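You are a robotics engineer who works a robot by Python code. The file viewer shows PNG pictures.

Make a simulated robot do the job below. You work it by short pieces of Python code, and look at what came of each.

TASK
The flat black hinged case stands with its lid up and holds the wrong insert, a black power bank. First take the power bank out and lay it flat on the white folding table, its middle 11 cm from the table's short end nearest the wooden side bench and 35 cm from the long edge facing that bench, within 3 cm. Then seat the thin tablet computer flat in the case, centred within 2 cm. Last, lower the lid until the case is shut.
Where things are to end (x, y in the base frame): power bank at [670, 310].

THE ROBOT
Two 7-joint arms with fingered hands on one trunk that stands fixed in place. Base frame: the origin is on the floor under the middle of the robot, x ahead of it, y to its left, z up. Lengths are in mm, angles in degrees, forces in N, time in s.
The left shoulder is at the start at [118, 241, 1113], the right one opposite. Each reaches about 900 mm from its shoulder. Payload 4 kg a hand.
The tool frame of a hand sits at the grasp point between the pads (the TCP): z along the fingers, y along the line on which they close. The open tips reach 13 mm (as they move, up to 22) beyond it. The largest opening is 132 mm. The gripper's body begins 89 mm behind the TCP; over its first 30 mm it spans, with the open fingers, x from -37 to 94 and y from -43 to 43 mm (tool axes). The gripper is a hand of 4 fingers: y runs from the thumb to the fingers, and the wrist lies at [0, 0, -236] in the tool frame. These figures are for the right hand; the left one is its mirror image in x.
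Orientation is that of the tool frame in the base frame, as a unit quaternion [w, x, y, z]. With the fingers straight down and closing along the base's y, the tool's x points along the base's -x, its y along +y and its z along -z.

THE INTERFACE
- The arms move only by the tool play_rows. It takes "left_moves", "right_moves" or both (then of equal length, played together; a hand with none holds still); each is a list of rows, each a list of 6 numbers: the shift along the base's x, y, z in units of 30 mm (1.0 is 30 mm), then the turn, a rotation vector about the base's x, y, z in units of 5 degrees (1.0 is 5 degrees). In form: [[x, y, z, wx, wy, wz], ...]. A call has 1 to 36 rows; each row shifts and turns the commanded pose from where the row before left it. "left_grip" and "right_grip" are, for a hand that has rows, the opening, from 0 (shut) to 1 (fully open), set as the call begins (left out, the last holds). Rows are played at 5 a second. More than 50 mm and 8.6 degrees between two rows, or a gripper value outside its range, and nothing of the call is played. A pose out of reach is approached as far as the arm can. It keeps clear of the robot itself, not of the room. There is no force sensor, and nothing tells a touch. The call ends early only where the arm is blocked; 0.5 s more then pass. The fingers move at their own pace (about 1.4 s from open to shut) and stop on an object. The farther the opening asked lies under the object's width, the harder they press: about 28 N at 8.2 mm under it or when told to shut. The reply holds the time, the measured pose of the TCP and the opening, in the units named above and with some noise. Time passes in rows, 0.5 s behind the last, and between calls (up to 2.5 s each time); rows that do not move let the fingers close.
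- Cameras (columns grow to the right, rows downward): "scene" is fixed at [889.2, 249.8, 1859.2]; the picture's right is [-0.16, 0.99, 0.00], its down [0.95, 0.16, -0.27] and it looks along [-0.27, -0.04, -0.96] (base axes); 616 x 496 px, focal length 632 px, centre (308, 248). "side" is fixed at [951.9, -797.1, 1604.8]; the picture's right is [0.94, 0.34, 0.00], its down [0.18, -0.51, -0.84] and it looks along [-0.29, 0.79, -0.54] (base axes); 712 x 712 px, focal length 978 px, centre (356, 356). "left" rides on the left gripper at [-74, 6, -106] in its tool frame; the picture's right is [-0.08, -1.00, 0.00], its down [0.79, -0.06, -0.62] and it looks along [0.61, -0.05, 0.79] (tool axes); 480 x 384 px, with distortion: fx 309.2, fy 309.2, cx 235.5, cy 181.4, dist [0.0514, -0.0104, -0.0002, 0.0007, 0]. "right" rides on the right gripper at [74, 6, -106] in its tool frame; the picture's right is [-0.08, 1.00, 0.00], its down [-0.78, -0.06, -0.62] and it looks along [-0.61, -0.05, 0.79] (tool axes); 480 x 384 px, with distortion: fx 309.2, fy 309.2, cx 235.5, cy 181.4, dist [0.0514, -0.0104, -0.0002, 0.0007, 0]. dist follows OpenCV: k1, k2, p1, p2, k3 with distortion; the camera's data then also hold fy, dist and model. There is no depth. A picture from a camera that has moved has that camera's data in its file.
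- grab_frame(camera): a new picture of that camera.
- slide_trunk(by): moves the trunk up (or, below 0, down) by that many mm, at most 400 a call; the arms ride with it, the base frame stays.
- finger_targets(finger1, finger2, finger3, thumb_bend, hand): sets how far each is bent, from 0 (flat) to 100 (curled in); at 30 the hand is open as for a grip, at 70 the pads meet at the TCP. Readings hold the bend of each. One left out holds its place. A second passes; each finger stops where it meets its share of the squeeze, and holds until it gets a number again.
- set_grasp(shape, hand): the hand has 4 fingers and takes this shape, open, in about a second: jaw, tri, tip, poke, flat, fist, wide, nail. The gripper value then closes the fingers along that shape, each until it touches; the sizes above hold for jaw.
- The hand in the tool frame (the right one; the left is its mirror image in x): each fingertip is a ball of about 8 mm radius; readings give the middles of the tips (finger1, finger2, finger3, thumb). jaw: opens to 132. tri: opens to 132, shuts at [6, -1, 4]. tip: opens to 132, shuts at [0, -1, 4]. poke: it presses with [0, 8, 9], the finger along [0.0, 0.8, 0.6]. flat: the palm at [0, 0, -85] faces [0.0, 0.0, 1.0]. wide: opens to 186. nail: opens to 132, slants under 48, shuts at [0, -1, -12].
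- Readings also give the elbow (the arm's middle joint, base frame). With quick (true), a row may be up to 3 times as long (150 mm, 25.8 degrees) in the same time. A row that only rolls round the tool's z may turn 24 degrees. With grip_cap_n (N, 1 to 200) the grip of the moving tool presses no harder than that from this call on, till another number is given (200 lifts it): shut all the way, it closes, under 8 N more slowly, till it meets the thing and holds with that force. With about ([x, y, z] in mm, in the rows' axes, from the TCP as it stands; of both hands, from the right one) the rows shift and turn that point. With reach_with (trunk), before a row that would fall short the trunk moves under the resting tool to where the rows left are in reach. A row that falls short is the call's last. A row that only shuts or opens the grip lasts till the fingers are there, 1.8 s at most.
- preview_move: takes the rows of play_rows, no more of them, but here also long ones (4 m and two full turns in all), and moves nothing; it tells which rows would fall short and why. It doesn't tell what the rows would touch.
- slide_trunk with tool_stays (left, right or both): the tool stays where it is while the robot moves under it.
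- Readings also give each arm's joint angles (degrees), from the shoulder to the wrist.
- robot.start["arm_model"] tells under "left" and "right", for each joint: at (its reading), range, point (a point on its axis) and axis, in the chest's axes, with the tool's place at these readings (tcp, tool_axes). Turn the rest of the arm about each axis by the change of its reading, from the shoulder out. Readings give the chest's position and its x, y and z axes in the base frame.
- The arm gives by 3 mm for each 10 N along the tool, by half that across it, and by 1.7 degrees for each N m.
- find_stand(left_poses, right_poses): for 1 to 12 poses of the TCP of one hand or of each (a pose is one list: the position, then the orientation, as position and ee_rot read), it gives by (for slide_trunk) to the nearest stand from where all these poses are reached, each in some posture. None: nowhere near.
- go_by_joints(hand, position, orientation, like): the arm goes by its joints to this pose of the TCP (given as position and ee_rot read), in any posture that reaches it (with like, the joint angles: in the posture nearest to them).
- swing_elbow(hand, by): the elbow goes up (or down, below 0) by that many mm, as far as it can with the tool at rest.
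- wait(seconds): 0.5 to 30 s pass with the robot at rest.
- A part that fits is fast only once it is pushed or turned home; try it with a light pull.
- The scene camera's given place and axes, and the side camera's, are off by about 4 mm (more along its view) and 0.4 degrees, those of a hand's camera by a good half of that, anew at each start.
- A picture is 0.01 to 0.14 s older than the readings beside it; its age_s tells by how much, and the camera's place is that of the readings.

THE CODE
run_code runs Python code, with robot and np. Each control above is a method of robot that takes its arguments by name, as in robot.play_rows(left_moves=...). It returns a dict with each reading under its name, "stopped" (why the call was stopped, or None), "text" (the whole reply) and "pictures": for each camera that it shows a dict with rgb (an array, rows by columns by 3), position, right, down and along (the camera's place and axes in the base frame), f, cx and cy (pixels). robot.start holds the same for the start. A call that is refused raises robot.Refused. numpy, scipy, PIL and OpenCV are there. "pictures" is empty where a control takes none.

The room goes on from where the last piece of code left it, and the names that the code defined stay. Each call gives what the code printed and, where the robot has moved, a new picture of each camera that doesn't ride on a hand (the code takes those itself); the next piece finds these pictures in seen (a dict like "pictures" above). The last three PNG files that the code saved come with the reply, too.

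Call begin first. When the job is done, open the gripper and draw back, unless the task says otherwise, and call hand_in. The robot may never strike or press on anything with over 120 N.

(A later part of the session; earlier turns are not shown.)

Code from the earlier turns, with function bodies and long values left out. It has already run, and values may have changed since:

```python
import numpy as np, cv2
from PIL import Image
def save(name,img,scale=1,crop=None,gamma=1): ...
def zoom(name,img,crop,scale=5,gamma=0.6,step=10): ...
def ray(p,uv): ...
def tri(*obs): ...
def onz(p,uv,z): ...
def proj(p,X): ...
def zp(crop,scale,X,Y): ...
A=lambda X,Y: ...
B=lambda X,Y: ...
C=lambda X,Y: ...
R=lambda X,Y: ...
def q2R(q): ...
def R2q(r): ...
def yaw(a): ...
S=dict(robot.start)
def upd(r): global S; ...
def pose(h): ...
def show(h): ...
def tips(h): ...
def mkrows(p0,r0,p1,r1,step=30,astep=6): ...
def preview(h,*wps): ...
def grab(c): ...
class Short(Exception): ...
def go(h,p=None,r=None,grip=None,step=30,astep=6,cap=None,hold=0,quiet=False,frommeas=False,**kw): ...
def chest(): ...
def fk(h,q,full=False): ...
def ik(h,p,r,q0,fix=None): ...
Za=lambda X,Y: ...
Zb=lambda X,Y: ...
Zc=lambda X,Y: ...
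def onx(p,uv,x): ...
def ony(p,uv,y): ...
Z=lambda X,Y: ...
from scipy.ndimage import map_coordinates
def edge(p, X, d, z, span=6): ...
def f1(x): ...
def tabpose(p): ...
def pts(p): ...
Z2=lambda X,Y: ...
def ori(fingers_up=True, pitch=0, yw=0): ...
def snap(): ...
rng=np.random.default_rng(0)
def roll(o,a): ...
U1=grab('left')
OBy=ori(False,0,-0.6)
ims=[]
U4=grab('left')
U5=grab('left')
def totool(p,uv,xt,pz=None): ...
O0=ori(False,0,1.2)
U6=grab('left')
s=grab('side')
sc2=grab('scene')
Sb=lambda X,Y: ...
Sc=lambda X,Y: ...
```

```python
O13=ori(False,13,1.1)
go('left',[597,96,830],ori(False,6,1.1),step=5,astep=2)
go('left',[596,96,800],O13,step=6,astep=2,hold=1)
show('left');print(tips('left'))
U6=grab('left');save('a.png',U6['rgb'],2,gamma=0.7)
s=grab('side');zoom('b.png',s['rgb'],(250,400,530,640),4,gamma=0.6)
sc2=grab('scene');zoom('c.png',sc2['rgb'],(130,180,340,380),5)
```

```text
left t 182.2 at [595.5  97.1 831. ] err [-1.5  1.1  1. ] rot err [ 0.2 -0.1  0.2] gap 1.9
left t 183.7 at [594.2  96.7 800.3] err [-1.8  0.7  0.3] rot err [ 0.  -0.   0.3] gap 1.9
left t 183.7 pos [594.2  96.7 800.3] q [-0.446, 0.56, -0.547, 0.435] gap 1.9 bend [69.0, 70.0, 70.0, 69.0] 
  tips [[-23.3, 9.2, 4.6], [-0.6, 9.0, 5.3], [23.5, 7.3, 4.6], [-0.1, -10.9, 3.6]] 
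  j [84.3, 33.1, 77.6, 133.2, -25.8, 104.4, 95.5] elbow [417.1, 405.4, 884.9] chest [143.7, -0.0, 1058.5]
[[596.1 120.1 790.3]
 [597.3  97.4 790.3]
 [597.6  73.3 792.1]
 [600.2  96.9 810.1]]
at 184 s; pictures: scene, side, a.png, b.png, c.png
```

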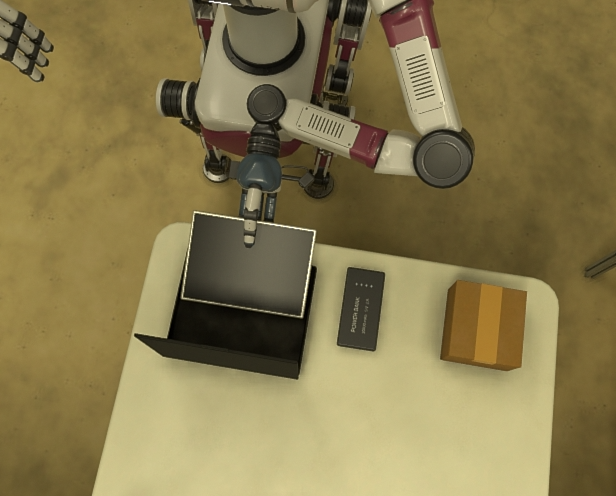

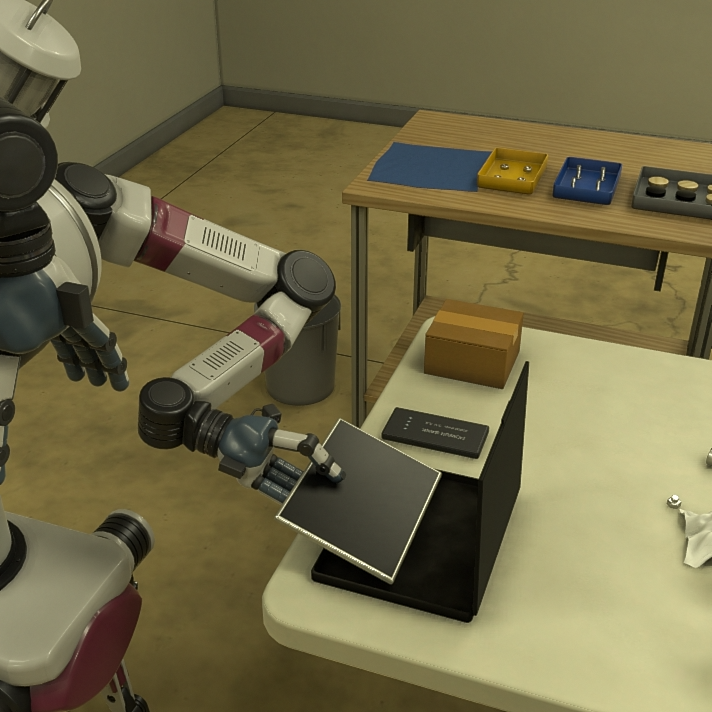

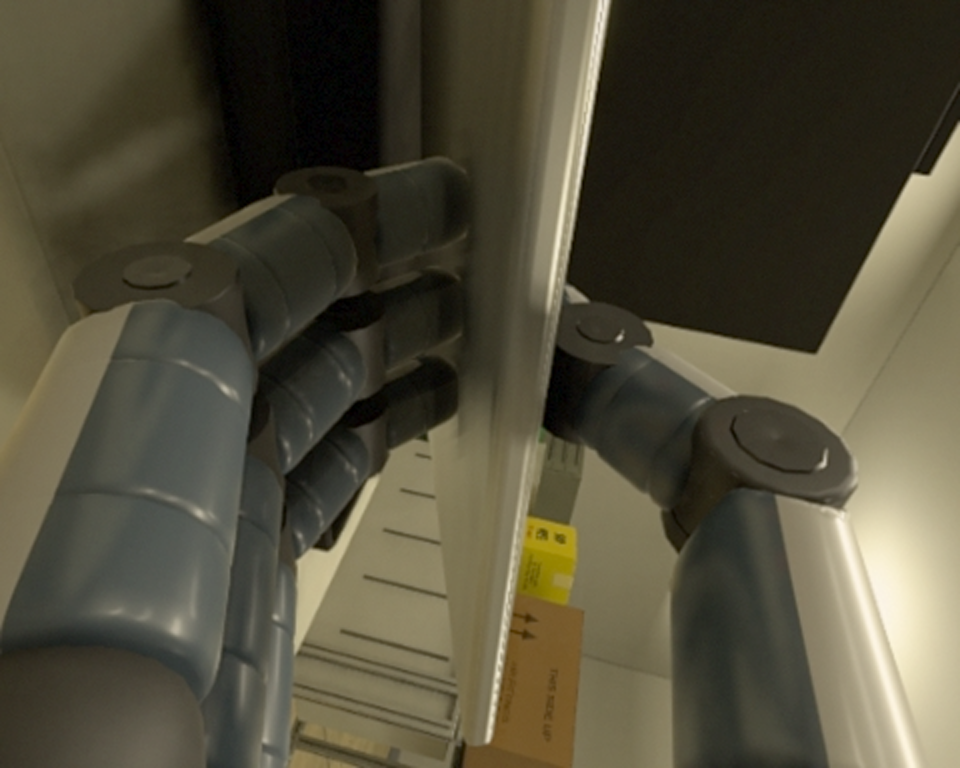

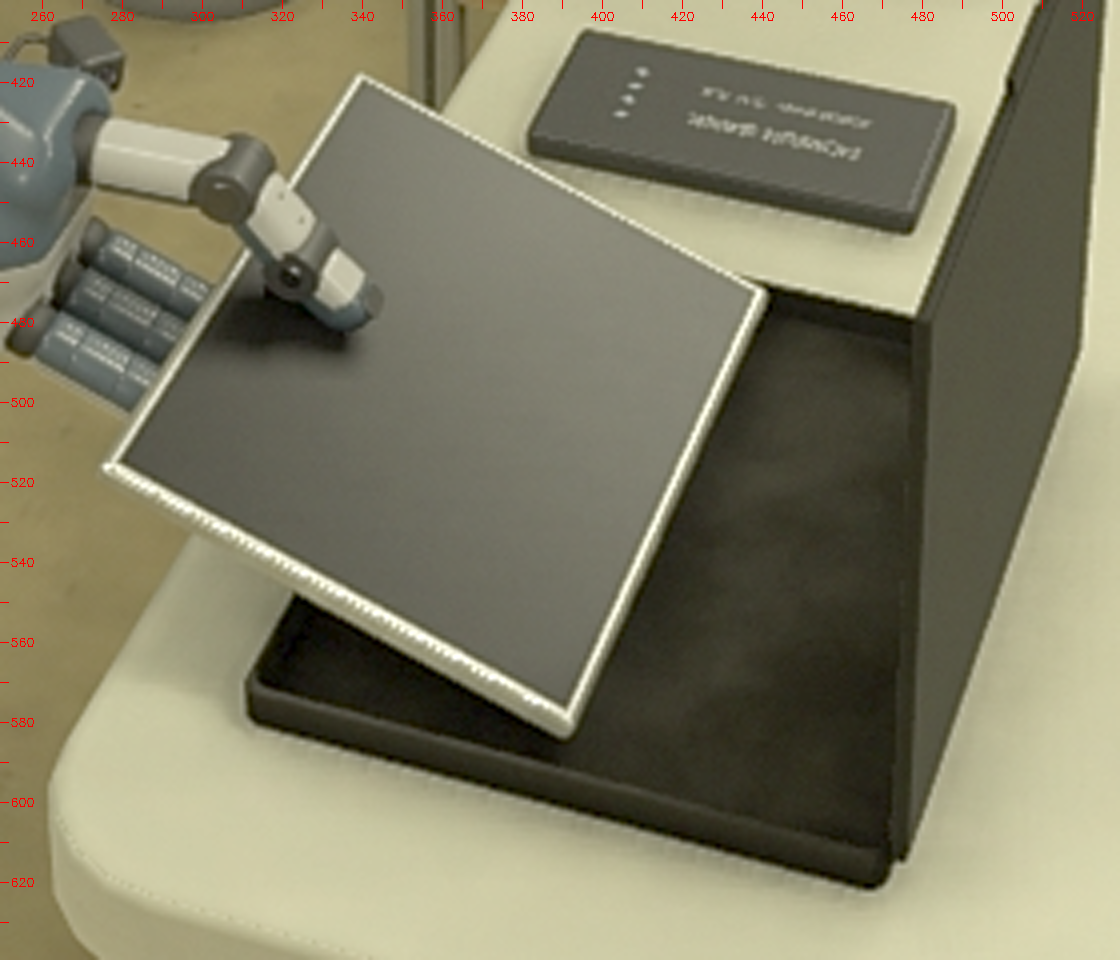

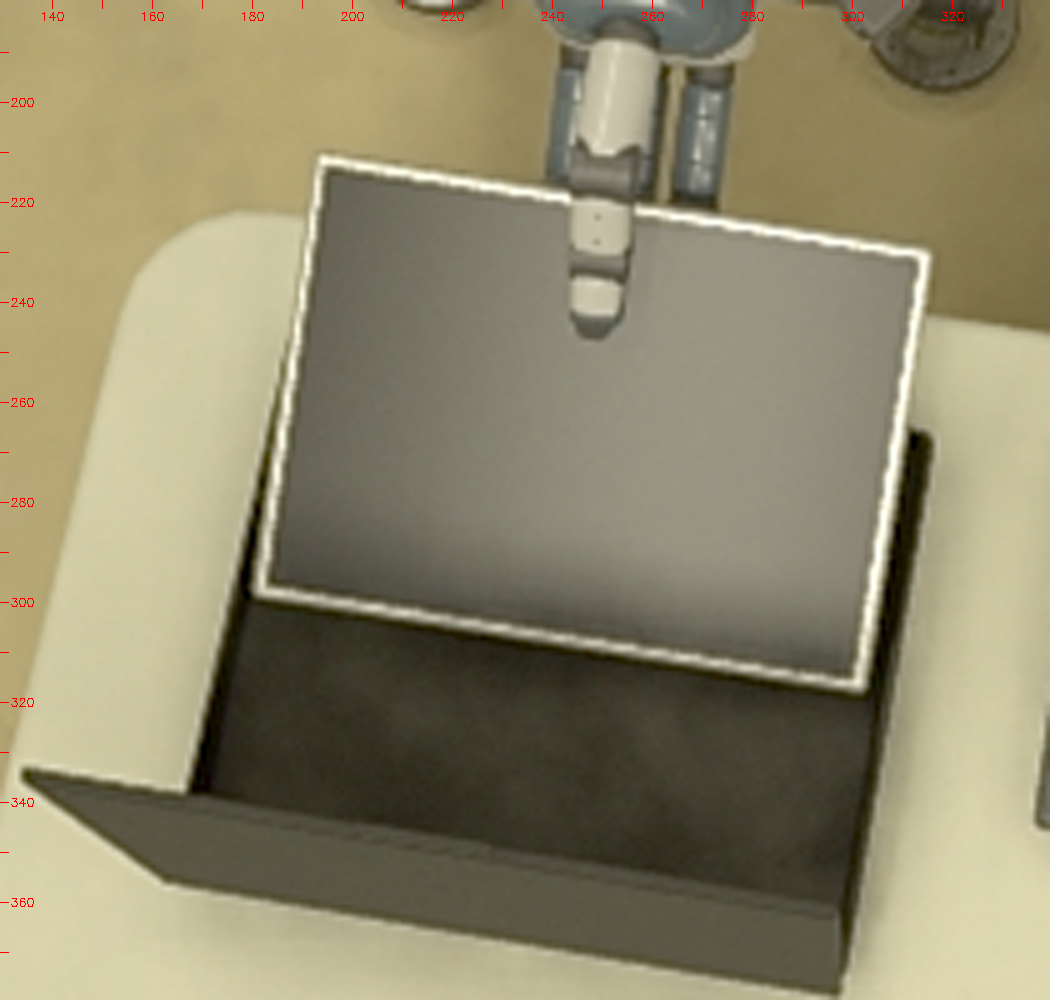

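```python
c=[tri((s,Sb(*a)),(sc2,Sc(*b)))[0] for a,b in [((122,461),(329,168)),((565,706),(269,582)),((753,294),(853,674)),((363,81),(917,263))]]
print(c,np.mean(c,0))
if abs(np.mean(c,0)[1]-101.1)<2.5:
    go('left',[596,95.5,783],O13,step=3,hold=1)
    show('left');print(tips('left'))
    U6=grab('left');save('a.png',U6['rgb'],2,gamma=0.7)
    s=grab('side');zoom('b.png',s['rgb'],(250,400,530,640),4,gamma=0.6)
    sc2=grab('scene');zoom('c.png',sc2['rgb'],(130,180,340,380),5)
```

```text
[array([568.4,  -1.4, 820.7]), array([707.1,  -2.3, 768.4]), array([705.4, 205.3, 763.4]), array([567.7, 205.2, 817.3])] [637.15 101.7  792.45]
left t 185.4 at [594.   97.8 784.1] err [-2.   2.3  1.1] rot err [ 0.2 -0.1  0.3] gap 1.9
left t 185.4 pos [594.   97.8 784.1] q [-0.447, 0.559, -0.547, 0.435] gap 1.9 bend [70.0, 70.0, 70.0, 69.0] 
  tips [[-23.3, 9.2, 4.6], [-0.6, 9.0, 5.3], [23.1, 8.8, 5.0], [-0.1, -10.9, 3.6]] 
  j [83.0, 32.8, 76.1, 131.0, -27.8, 103.4, 97.0] elbow [414.0, 402.2, 876.9] chest [143.6, -0.1, 1058.6]
[[595.9 121.2 774.2]
 [597.1  98.5 774.1]
 [597.5  74.8 774.3]
 [599.9  98.  793.9]]
at 185 s; pictures: scene, side, a.png, b.png, c.png
```

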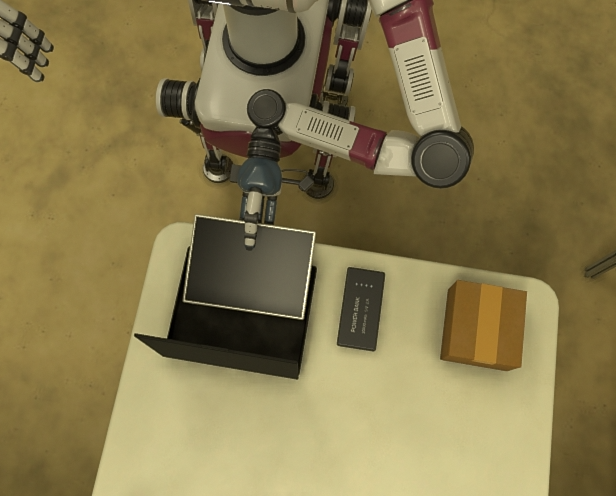

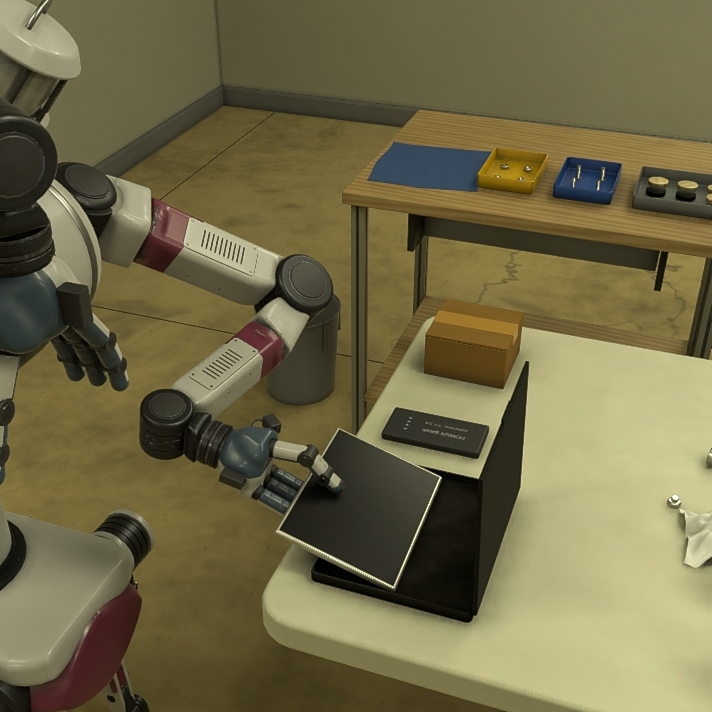

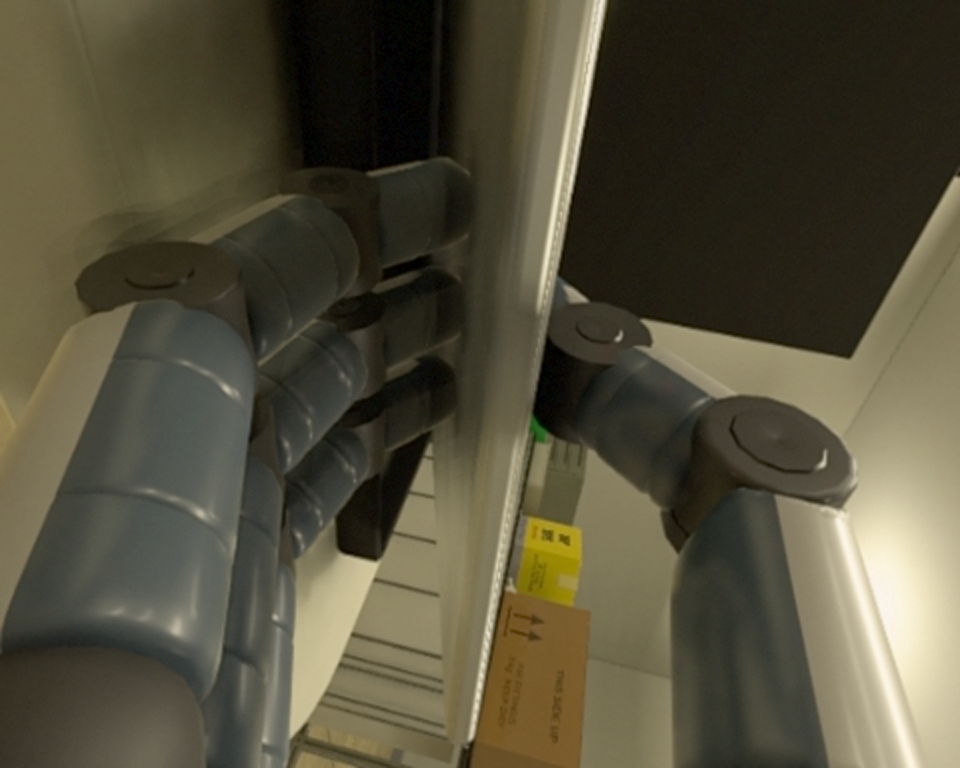

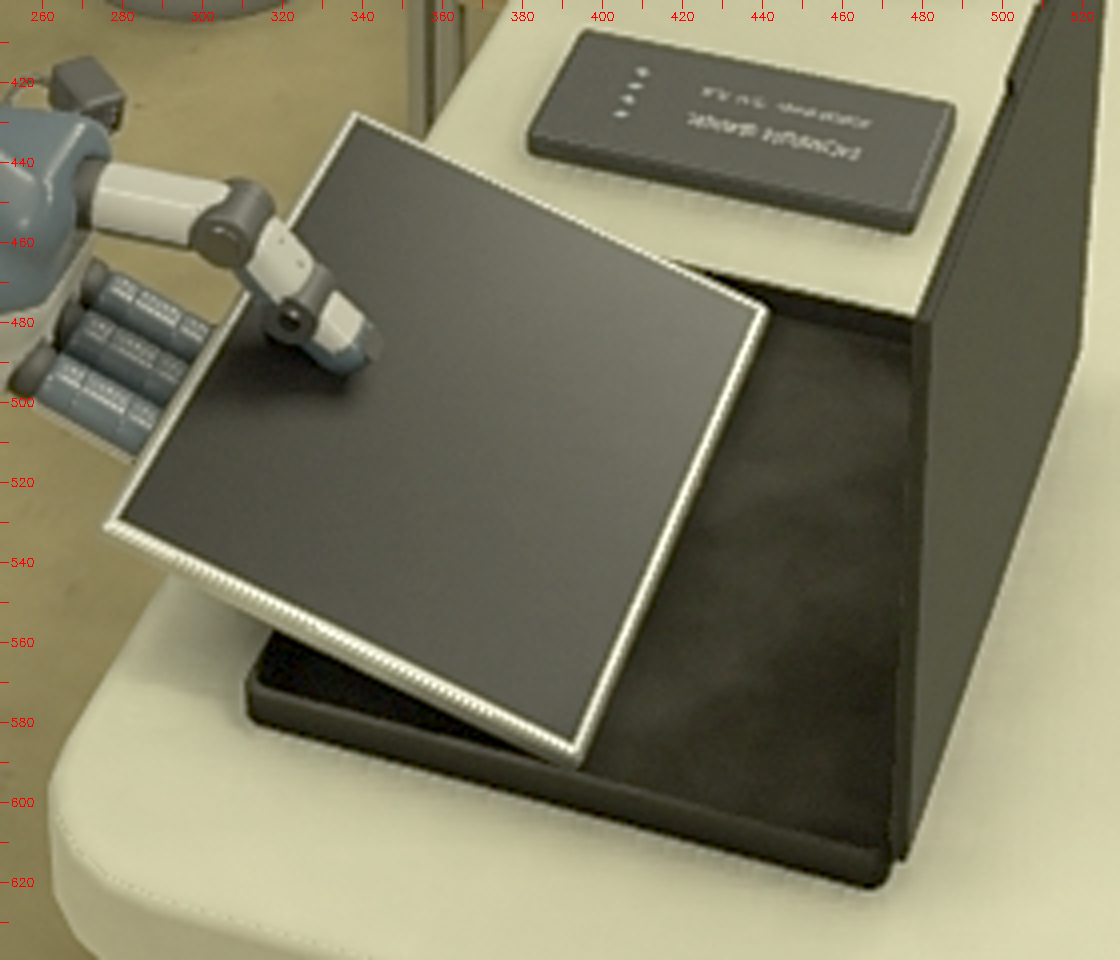

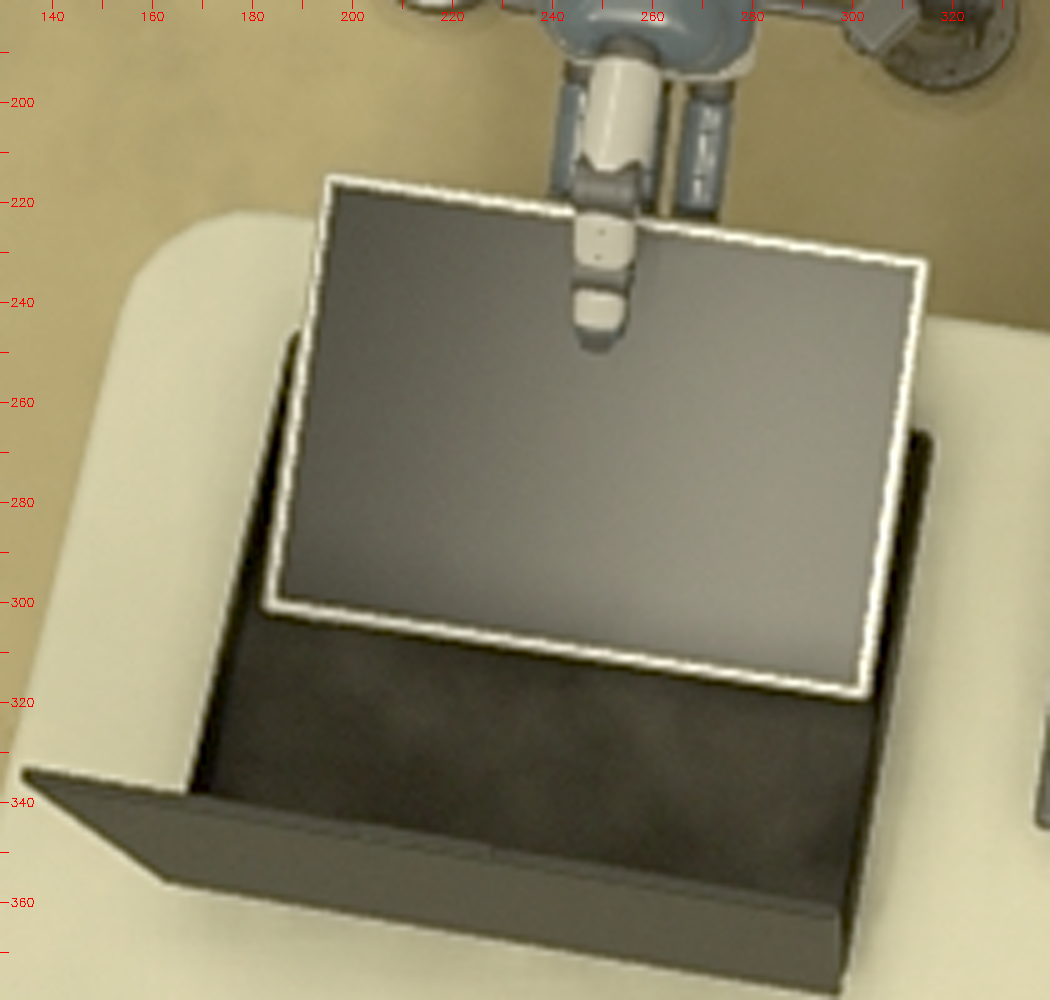

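```python
c=[tri((s,Sb(*a)),(sc2,Sc(*b)))[0] for a,b in [((122,521),(335,187)),((574,743),(278,598)),((756,312),(856,683)),((359,120),(914,270))]]
print(c,np.mean(c,0))
def tool_cam(uv,xt):
    p={'position':np.array([-74,6,-106.]),'right':np.array([-0.0775,-0.997,0]),'down':np.array([0.785,-0.061,-0.6167]),'along':np.array([0.615,-0.047,0.787]),'f':309.2,'fy':309.2,'cx':235.5,'cy':181.4,'dist':U1['dist']}
    return onx(p,uv,xt)
G={}
for b,ball,dip,pip in [(70,9,(325,182),(160,270)),(56,31,(196,181),(28,283)),(52,38,(155,179),(-2,287)),(42,54,(73,179),None),(30,74,(8,178),None)]:
    d=tool_cam(R(*dip),-32);p=tool_cam(R(*pip),-33) if pip else None
    print(b,ball,d,p)
```

```text
[array([568.1,  -3.2, 798.3]), array([709.7,  -1.3, 753.3]), array([706.7, 206.5, 755. ]), array([566.1, 204. , 801.5])] [637.65  101.5   777.025]
70 9 [-32.   27.4  -5.5] [-33.   41.1 -38.7]
56 31 [-32.   47.   -9.3] [-33.   53.6 -43.6]
52 38 [-32.   53.1  -9.9] [-33.   56.1 -44.9]
42 54 [-32.   64.1 -12.5] None
30 74 [-32.   72.5 -14.1] None
at 185 s; pictures: none, as the robot has not moved
```

```python
def tcp_for_ball(bx,bz,g,o,y=95.5):
    off=o.apply([0,8+66*g,5]);return np.array([bx-off[0],y,bz-off[2]])+np.array([2,0,-1])
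def look():
    global s,sc2,U6
    U6=grab('left');save('a.png',U6['rgb'],2,gamma=0.7)
    s=grab('side');zoom('b.png',s['rgb'],(250,400,530,640),4,gamma=0.6)
    sc2=grab('scene');zoom('c.png',sc2['rgb'],(130,180,340,380),5)
for g,bz in [(0.1,770.5),(0.2,769.5),(0.3,768)]:
    go('left',tcp_for_ball(597.5,bz,g,O13),O13,step=3,quiet=True)
    go('left',grip=g,hold=2);print(g,tips('left')[:3])
look()
```

```text
left t 188.0 at [595.3  96.7 785.2] err [-2.6  1.2  0.3] rot err [ 0.1 -0.2  0.3] gap 12.7
0.1 [[595.7 120.1 769.3]
 [597.1  96.6 768.8]
 [598.1  73.6 770. ]]
left t 190.4 at [596.2  96.6 791.7] err [-3.2  1.1  1.4] rot err [ 0.2 -0.1  0.3] gap 26.2
0.2 [[596.1 119.  767.9]
 [595.9  96.3 769.2]
 [596.6  74.  769.4]]
left t 192.9 at [598.9  96.5 796. ] err [-2.   1.   0.8] rot err [ 0.1 -0.2  0.3] gap 40.2
0.3 [[597.7 118.9 767. ]
 [597.6  96.6 767.2]
 [598.5  72.7 767.4]]
at 193 s; pictures: scene, side, a.png, b.png, c.png
```

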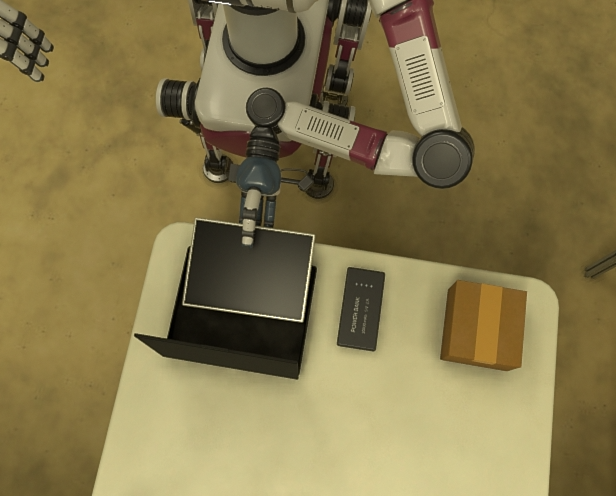

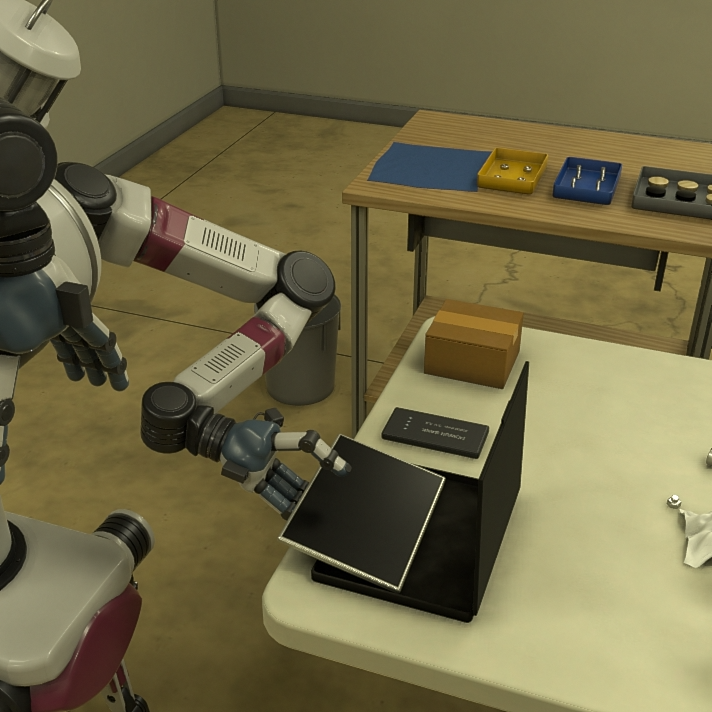

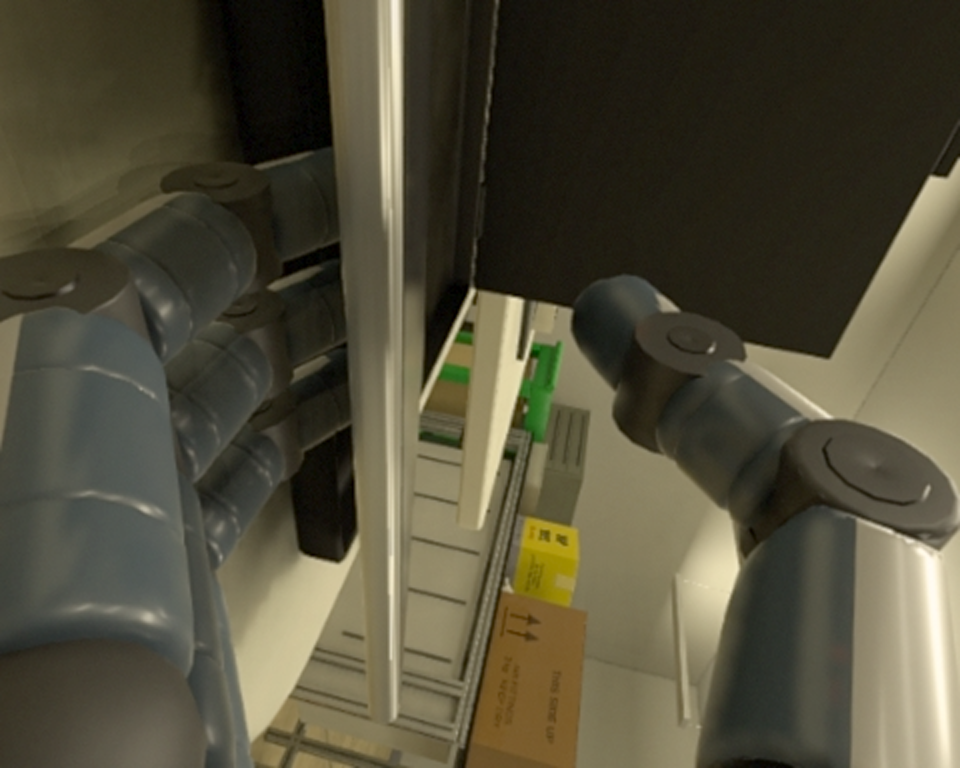

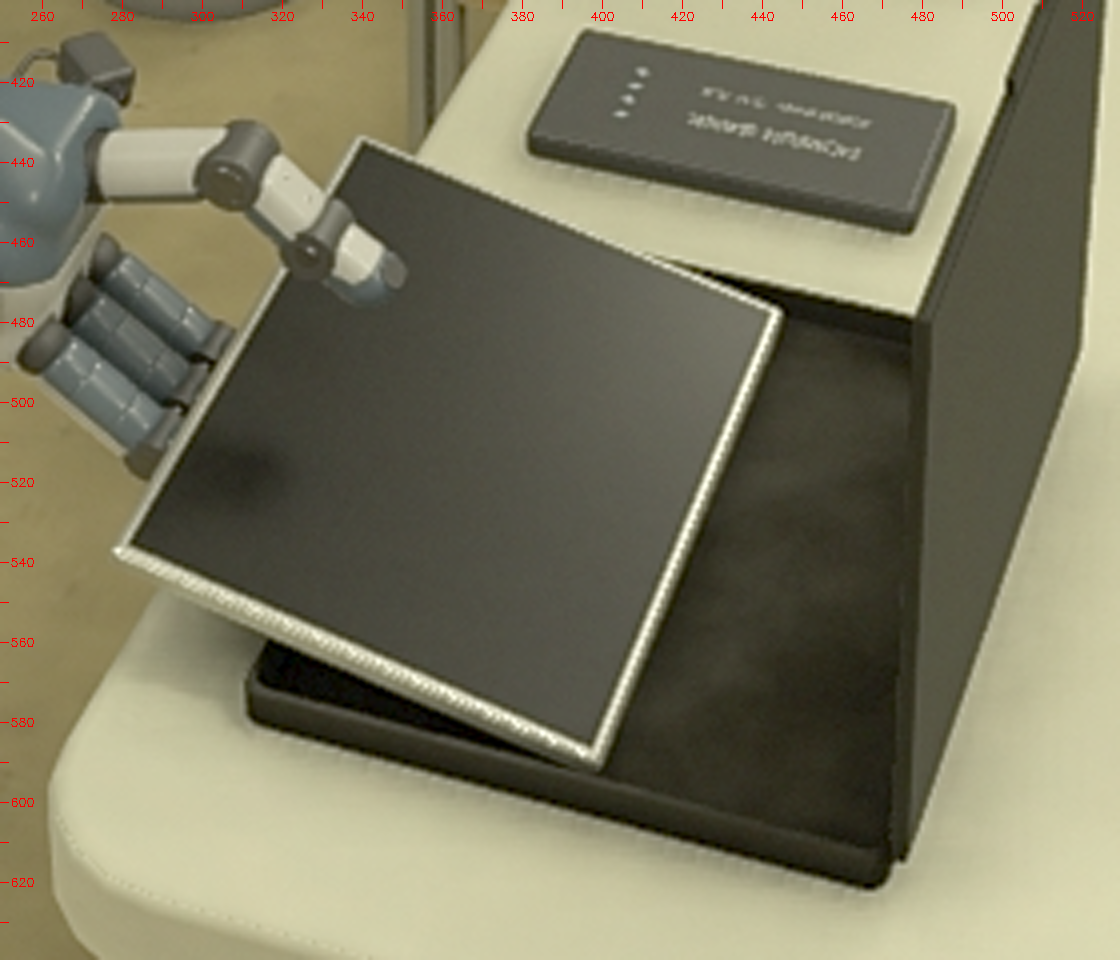

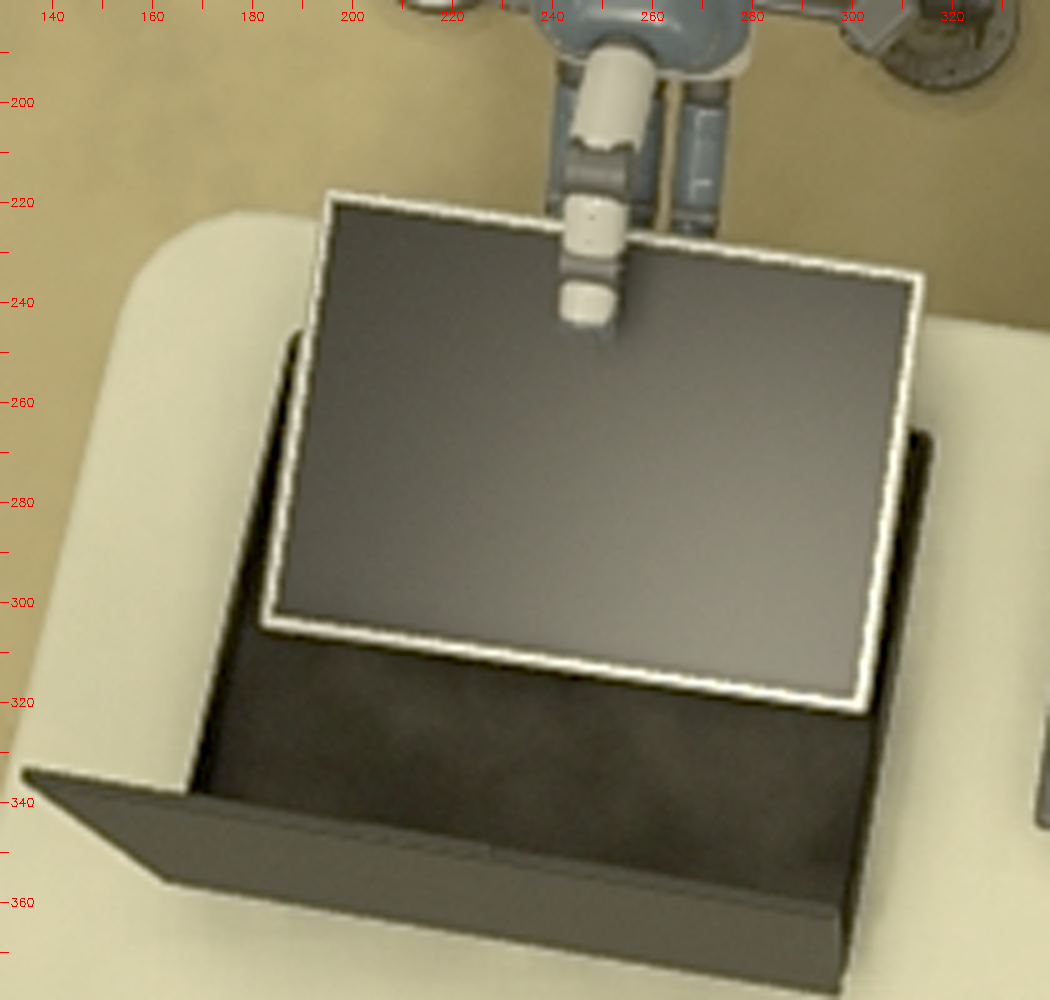

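```python
for g,bz in [(0.4,767),(0.5,765.5),(0.6,763.5),(0.7,760.5)]:
    go('left',tcp_for_ball(597.5,bz,g,O13),O13,step=3,quiet=True)
    go('left',grip=g,hold=2);print(g,tips('left')[:3])
look()
def autocorners(p,guess,z):
    pass
```

```text
left t 195.4 at [600.4  96.5 801.7] err [-2.   1.   1.1] rot err [ 0.1 -0.2  0.3] gap 53.3
0.4 [[596.  119.1 765.9]
 [596.9  96.6 766.6]
 [598.4  73.5 766.8]]
left t 197.8 at [601.   96.5 806.4] err [-2.9  1.   0.8] rot err [ 0.1 -0.2  0.3] gap 66.6
0.5 [[596.2 119.3 766. ]
 [597.7  96.7 765.6]
 [597.3  73.6 764.9]]
left t 200.1 at [602.8  97.1 810.9] err [-2.5  1.6  0.9] rot err [ 0.1 -0.2  0.3] gap 82.5
0.6 [[595.6 119.6 761.6]
 [596.6  96.6 761.4]
 [596.8  73.2 761.9]]
left t 202.7 at [604.6  96.9 814.1] err [-2.2  1.4  0.7] rot err [ 0.1 -0.2  0.3] gap 93.8
0.7 [[596.9 120.7 759.4]
 [597.1  97.  759.9]
 [599.1  73.9 760.5]]
at 203 s; pictures: scene, side, a.png, b.png, c.png
```

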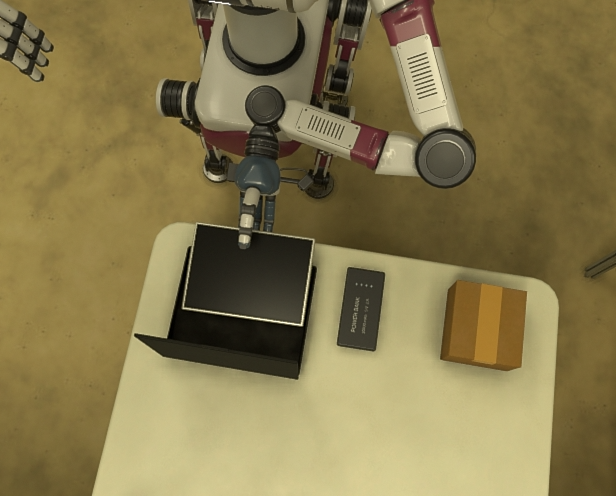

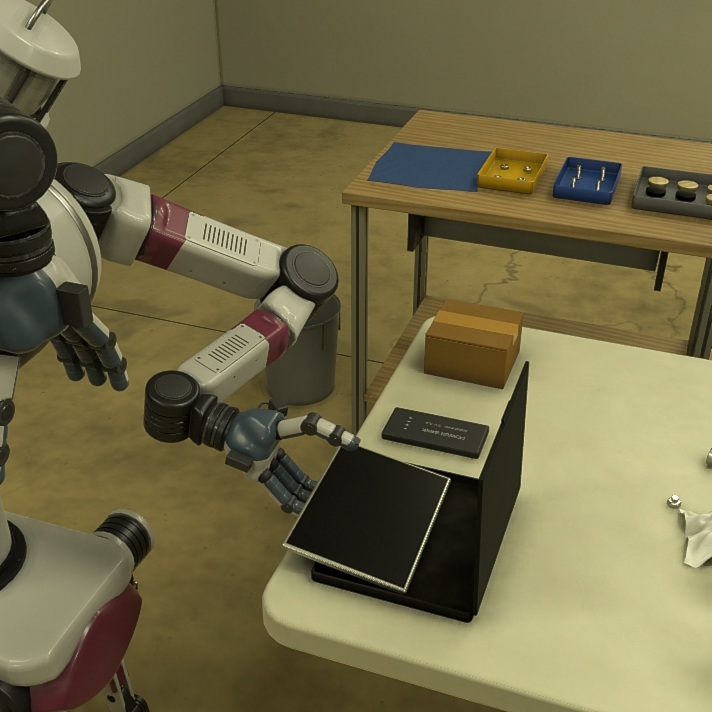

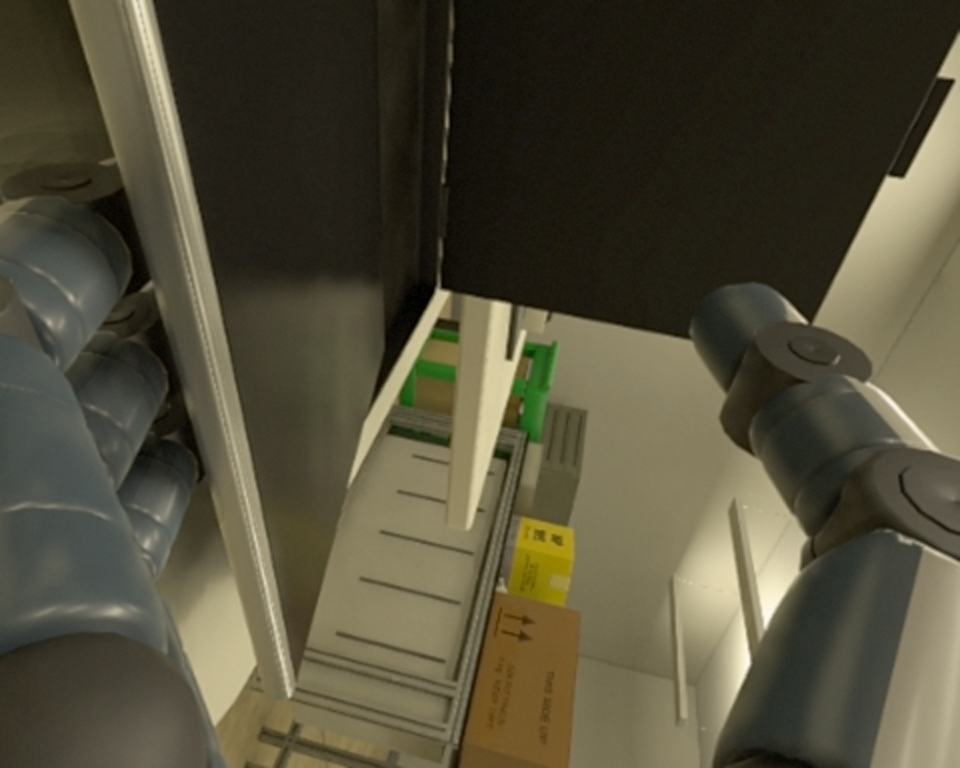

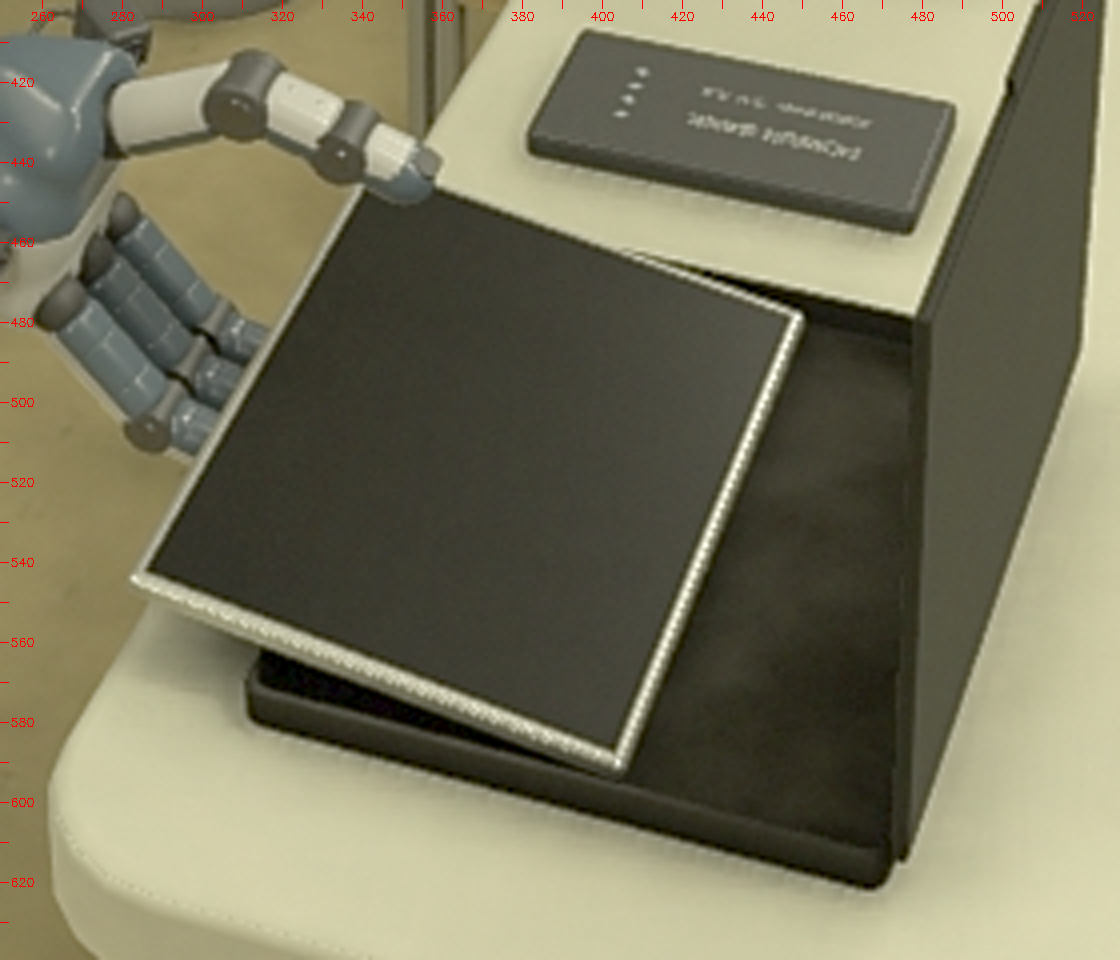

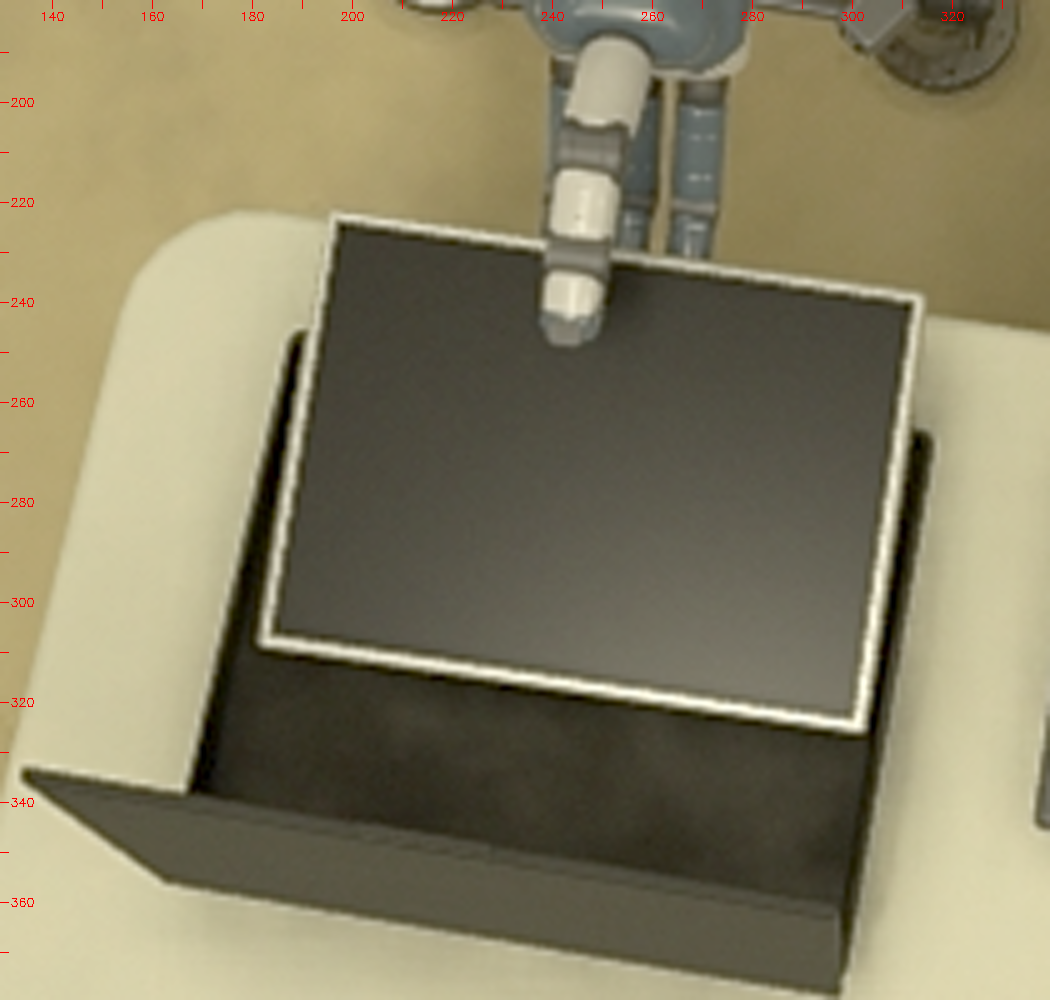

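```python
def refine(p,quad,n=25):
    # quad: rough screen corners (px); refine to the dark screen's border by subpixel line fits
    g=p['rgb'].astype(float).mean(2);quad=np.array(quad,float);ctr=quad.mean(0);lines=[]
    for i in range(4):
        a,b=quad[i],quad[(i+1)%4];t=(b-a)/np.linalg.norm(b-a);nn=np.array([-t[1],t[0]])
        if nn@(a-ctr)<0: nn=-nn
        P_=[]
        for f in np.linspace(0.06,0.94,n):
            q=a+(b-a)*f;ts=np.arange(-7,7,0.1);xy=q[None]+ts[:,None]*nn[None]
            v=map_coordinates(g,[xy[:,1],xy[:,0]],order=1)
            base=v[:10].mean()
            if base>110 or v.max()-base<50: continue
            j=np.argmax(v>base+35);k=j+np.argmax(v[j:j+20]);j=np.argmax(v>(base+v[k])/2)
            P_.append(xy[j])
        P_=np.array(P_)
        best=None
        for _ in range(60):
            i1,i2=rng.choice(len(P_),2,replace=False);d=P_[i2]-P_[i1];d/=np.linalg.norm(d);m=np.array([-d[1],d[0]])
            inl=np.abs((P_-P_[i1])@m)<0.35
            if best is None or inl.sum()>best.sum(): best=inl
        Q=P_[best];c0=Q.mean(0);d=np.linalg.svd(Q-c0)[2][0];lines.append((c0,np.array([-d[1],d[0]])))
    out=[]
    for i in range(4):
        (c1,n1),(c2,n2)=lines[i-1],lines[i]
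        out.append(np.linalg.solve(np.array([n1,n2]),np.array([n1@c1,n2@c2])))
    return np.array(out)
QS=[Sc(339,226),Sc(274,633),Sc(853,717),Sc(911,306)]
QD=[Sb(148,571),Sb(614,750),Sb(790,319),Sb(378,162)]
def track():
    global QS,QD,s,sc2
    s=grab('side');sc2=grab('scene')
    QS=refine(sc2,refine(sc2,QS));QD=refine(s,refine(s,QD))
    c=np.array([tri((s,a),(sc2,b))[0] for a,b in zip(QD,QS)])
    near=(c[0]+c[3])/2;far=(c[1]+c[2])/2;d=(c[2]+c[3]-c[0]-c[1])
    print('screen near',np.round(near,1),'far',np.round(far,1),'centre',np.round(c.mean(0),1),'slope',round(np.degrees(np.arctan2(near[2]-far[2],far[0]-near[0])),1),'yaw',round(np.degrees(np.arctan2(-d[0],d[1])),1),'balls',np.round(tips('left')[:3].mean(0),1))
    return c
track()
go('left',tcp_for_ball(591.5,760.5,0.7,O13),O13,step=1.5,hold=1)
track()
```

```text
screen near [573.6 100.6 782.1] far [721.5 103.4 754. ] centre [647.6 102.  768.1] slope 10.8 yaw 0.8 balls [597.7  97.2 759.9]
left t 203.9 at [600.   98.  814.7] err [-0.8  2.5  1.3] rot err [ 0.1 -0.2  0.3] gap 92.2
screen near [570.9 100.8 782.6] far [718.8 103.2 754.2] centre [644.8 102.  768.4] slope 10.9 yaw 0.8 balls [593.   98.  760.8]
at 204 s; pictures: scene, side
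```

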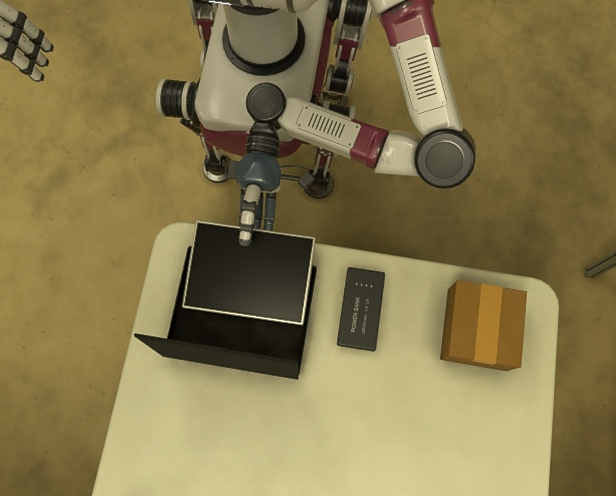

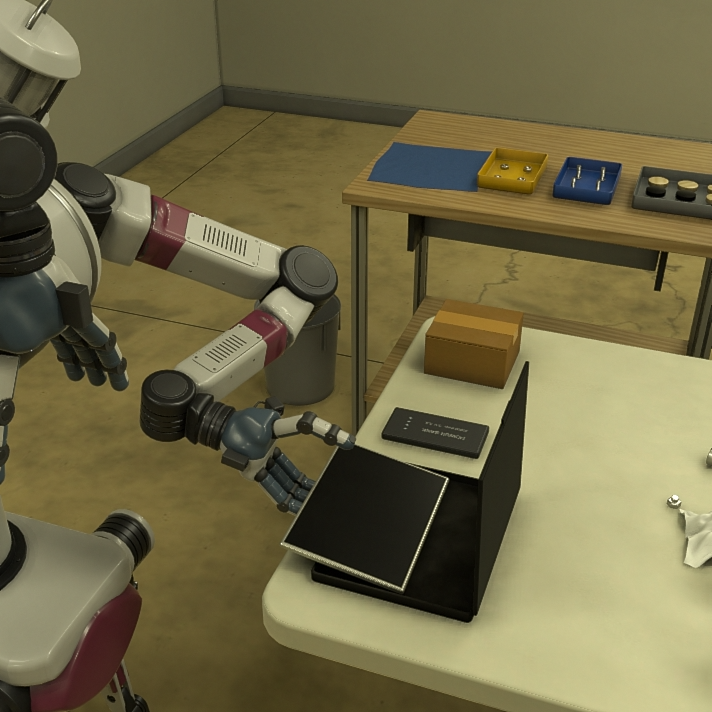

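```python
def OP(p): return ori(False,p,1.1)
wps=[(tcp_for_ball(595,757,1,OP(13)),OP(13)),(tcp_for_ball(595,757,1,OP(25)),OP(25)),(tcp_for_ball(595,757,1,OP(38)),OP(38)),(tcp_for_ball(595,768,1,OP(38)),OP(38)),
     (tcp_for_ball(645,768,1,OP(38)),OP(38)),(tcp_for_ball(640,753,1,OP(38)),OP(38)),(tcp_for_ball(628,753,1,OP(50)),OP(50)),(tcp_for_ball(624,753,1,OP(62)),OP(62)),(tcp_for_ball(615,800,1,OP(62)),OP(62))]
preview('left',*wps)
q=np.array(S['left_joint angles'])
for p,o in wps:
    q,e=ik('left',p,o,q);print(np.round(p),np.round(q),round(e,1),'thumb',np.round(p+o.apply([0,-76,4])))
for g,bz in [(0.8,758),(0.9,756),(1.0,755)]:
    go('left',tcp_for_ball(593,bz,g,O13),O13,step=3,quiet=True)
    go('left',grip=g,hold=2,quiet=True);track()
look()
```

```text
every row is in reach
left fingertips at the last pose, as now bent (base frame): [[633.0, 116.0, 808.0], [633.0, 93.0, 809.0], [633.0, 70.0, 809.0], [730.0, 95.0, 861.0]]
[609.  96. 829.] [ 87.  33.  81. 134. -21. 104.  93.] 0.0 thumb [630.  96. 902.]
[624.  96. 825.] [ 90.  34.  90. 134.  -2. 101.  91.] 0.0 thumb [659.  96. 892.]
[639.  96. 817.] [ 92.  34.  98. 129.  18.  98.  86.] 0.0 thumb [689.  96. 875.]
[639.  96. 828.] [ 93.  34.  99. 130.  20.  99.  86.] 0.0 thumb [689.  96. 886.]
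[689.  96. 828.] [ 94.  33. 100. 121.  21.  91.  82.] 0.0 thumb [739.  96. 886.]
[684.  96. 813.] [ 93.  33.  99. 121.  19.  91.  83.] 0.0 thumb [734.  96. 871.]
[683.  96. 803.] [ 94.  32. 103. 116.  35.  91.  78.] 0.0 thumb [744.  97. 849.]
[689.  96. 791.] [ 96.  29. 107. 106.  48.  92.  71.] 0.0 thumb [758.  97. 823.]
[680.  96. 838.] [ 99.  29. 110. 109.  52.  97.  72.] 0.0 thumb [749.  97. 870.]
screen near [572.4  99.8 779. ] far [720.8 103.1 754. ] centre [646.6 101.4 766.4] slope 9.6 yaw 1.1 balls [593.5  95.1 755.9]
screen near [574.4 100.2 780.4] far [722.7 103.1 754. ] centre [648.6 101.6 767.2] slope 10.1 yaw 0.9 balls [593.8  97.3 757.7]
screen near [578.2 100.5 784.2] far [725.8 103.  754.1] centre [652.  101.8 769.2] slope 11.5 yaw 0.8 balls [592.9  96.1 756.2]
at 211 s; pictures: scene, side, a.png, b.png, c.png
```

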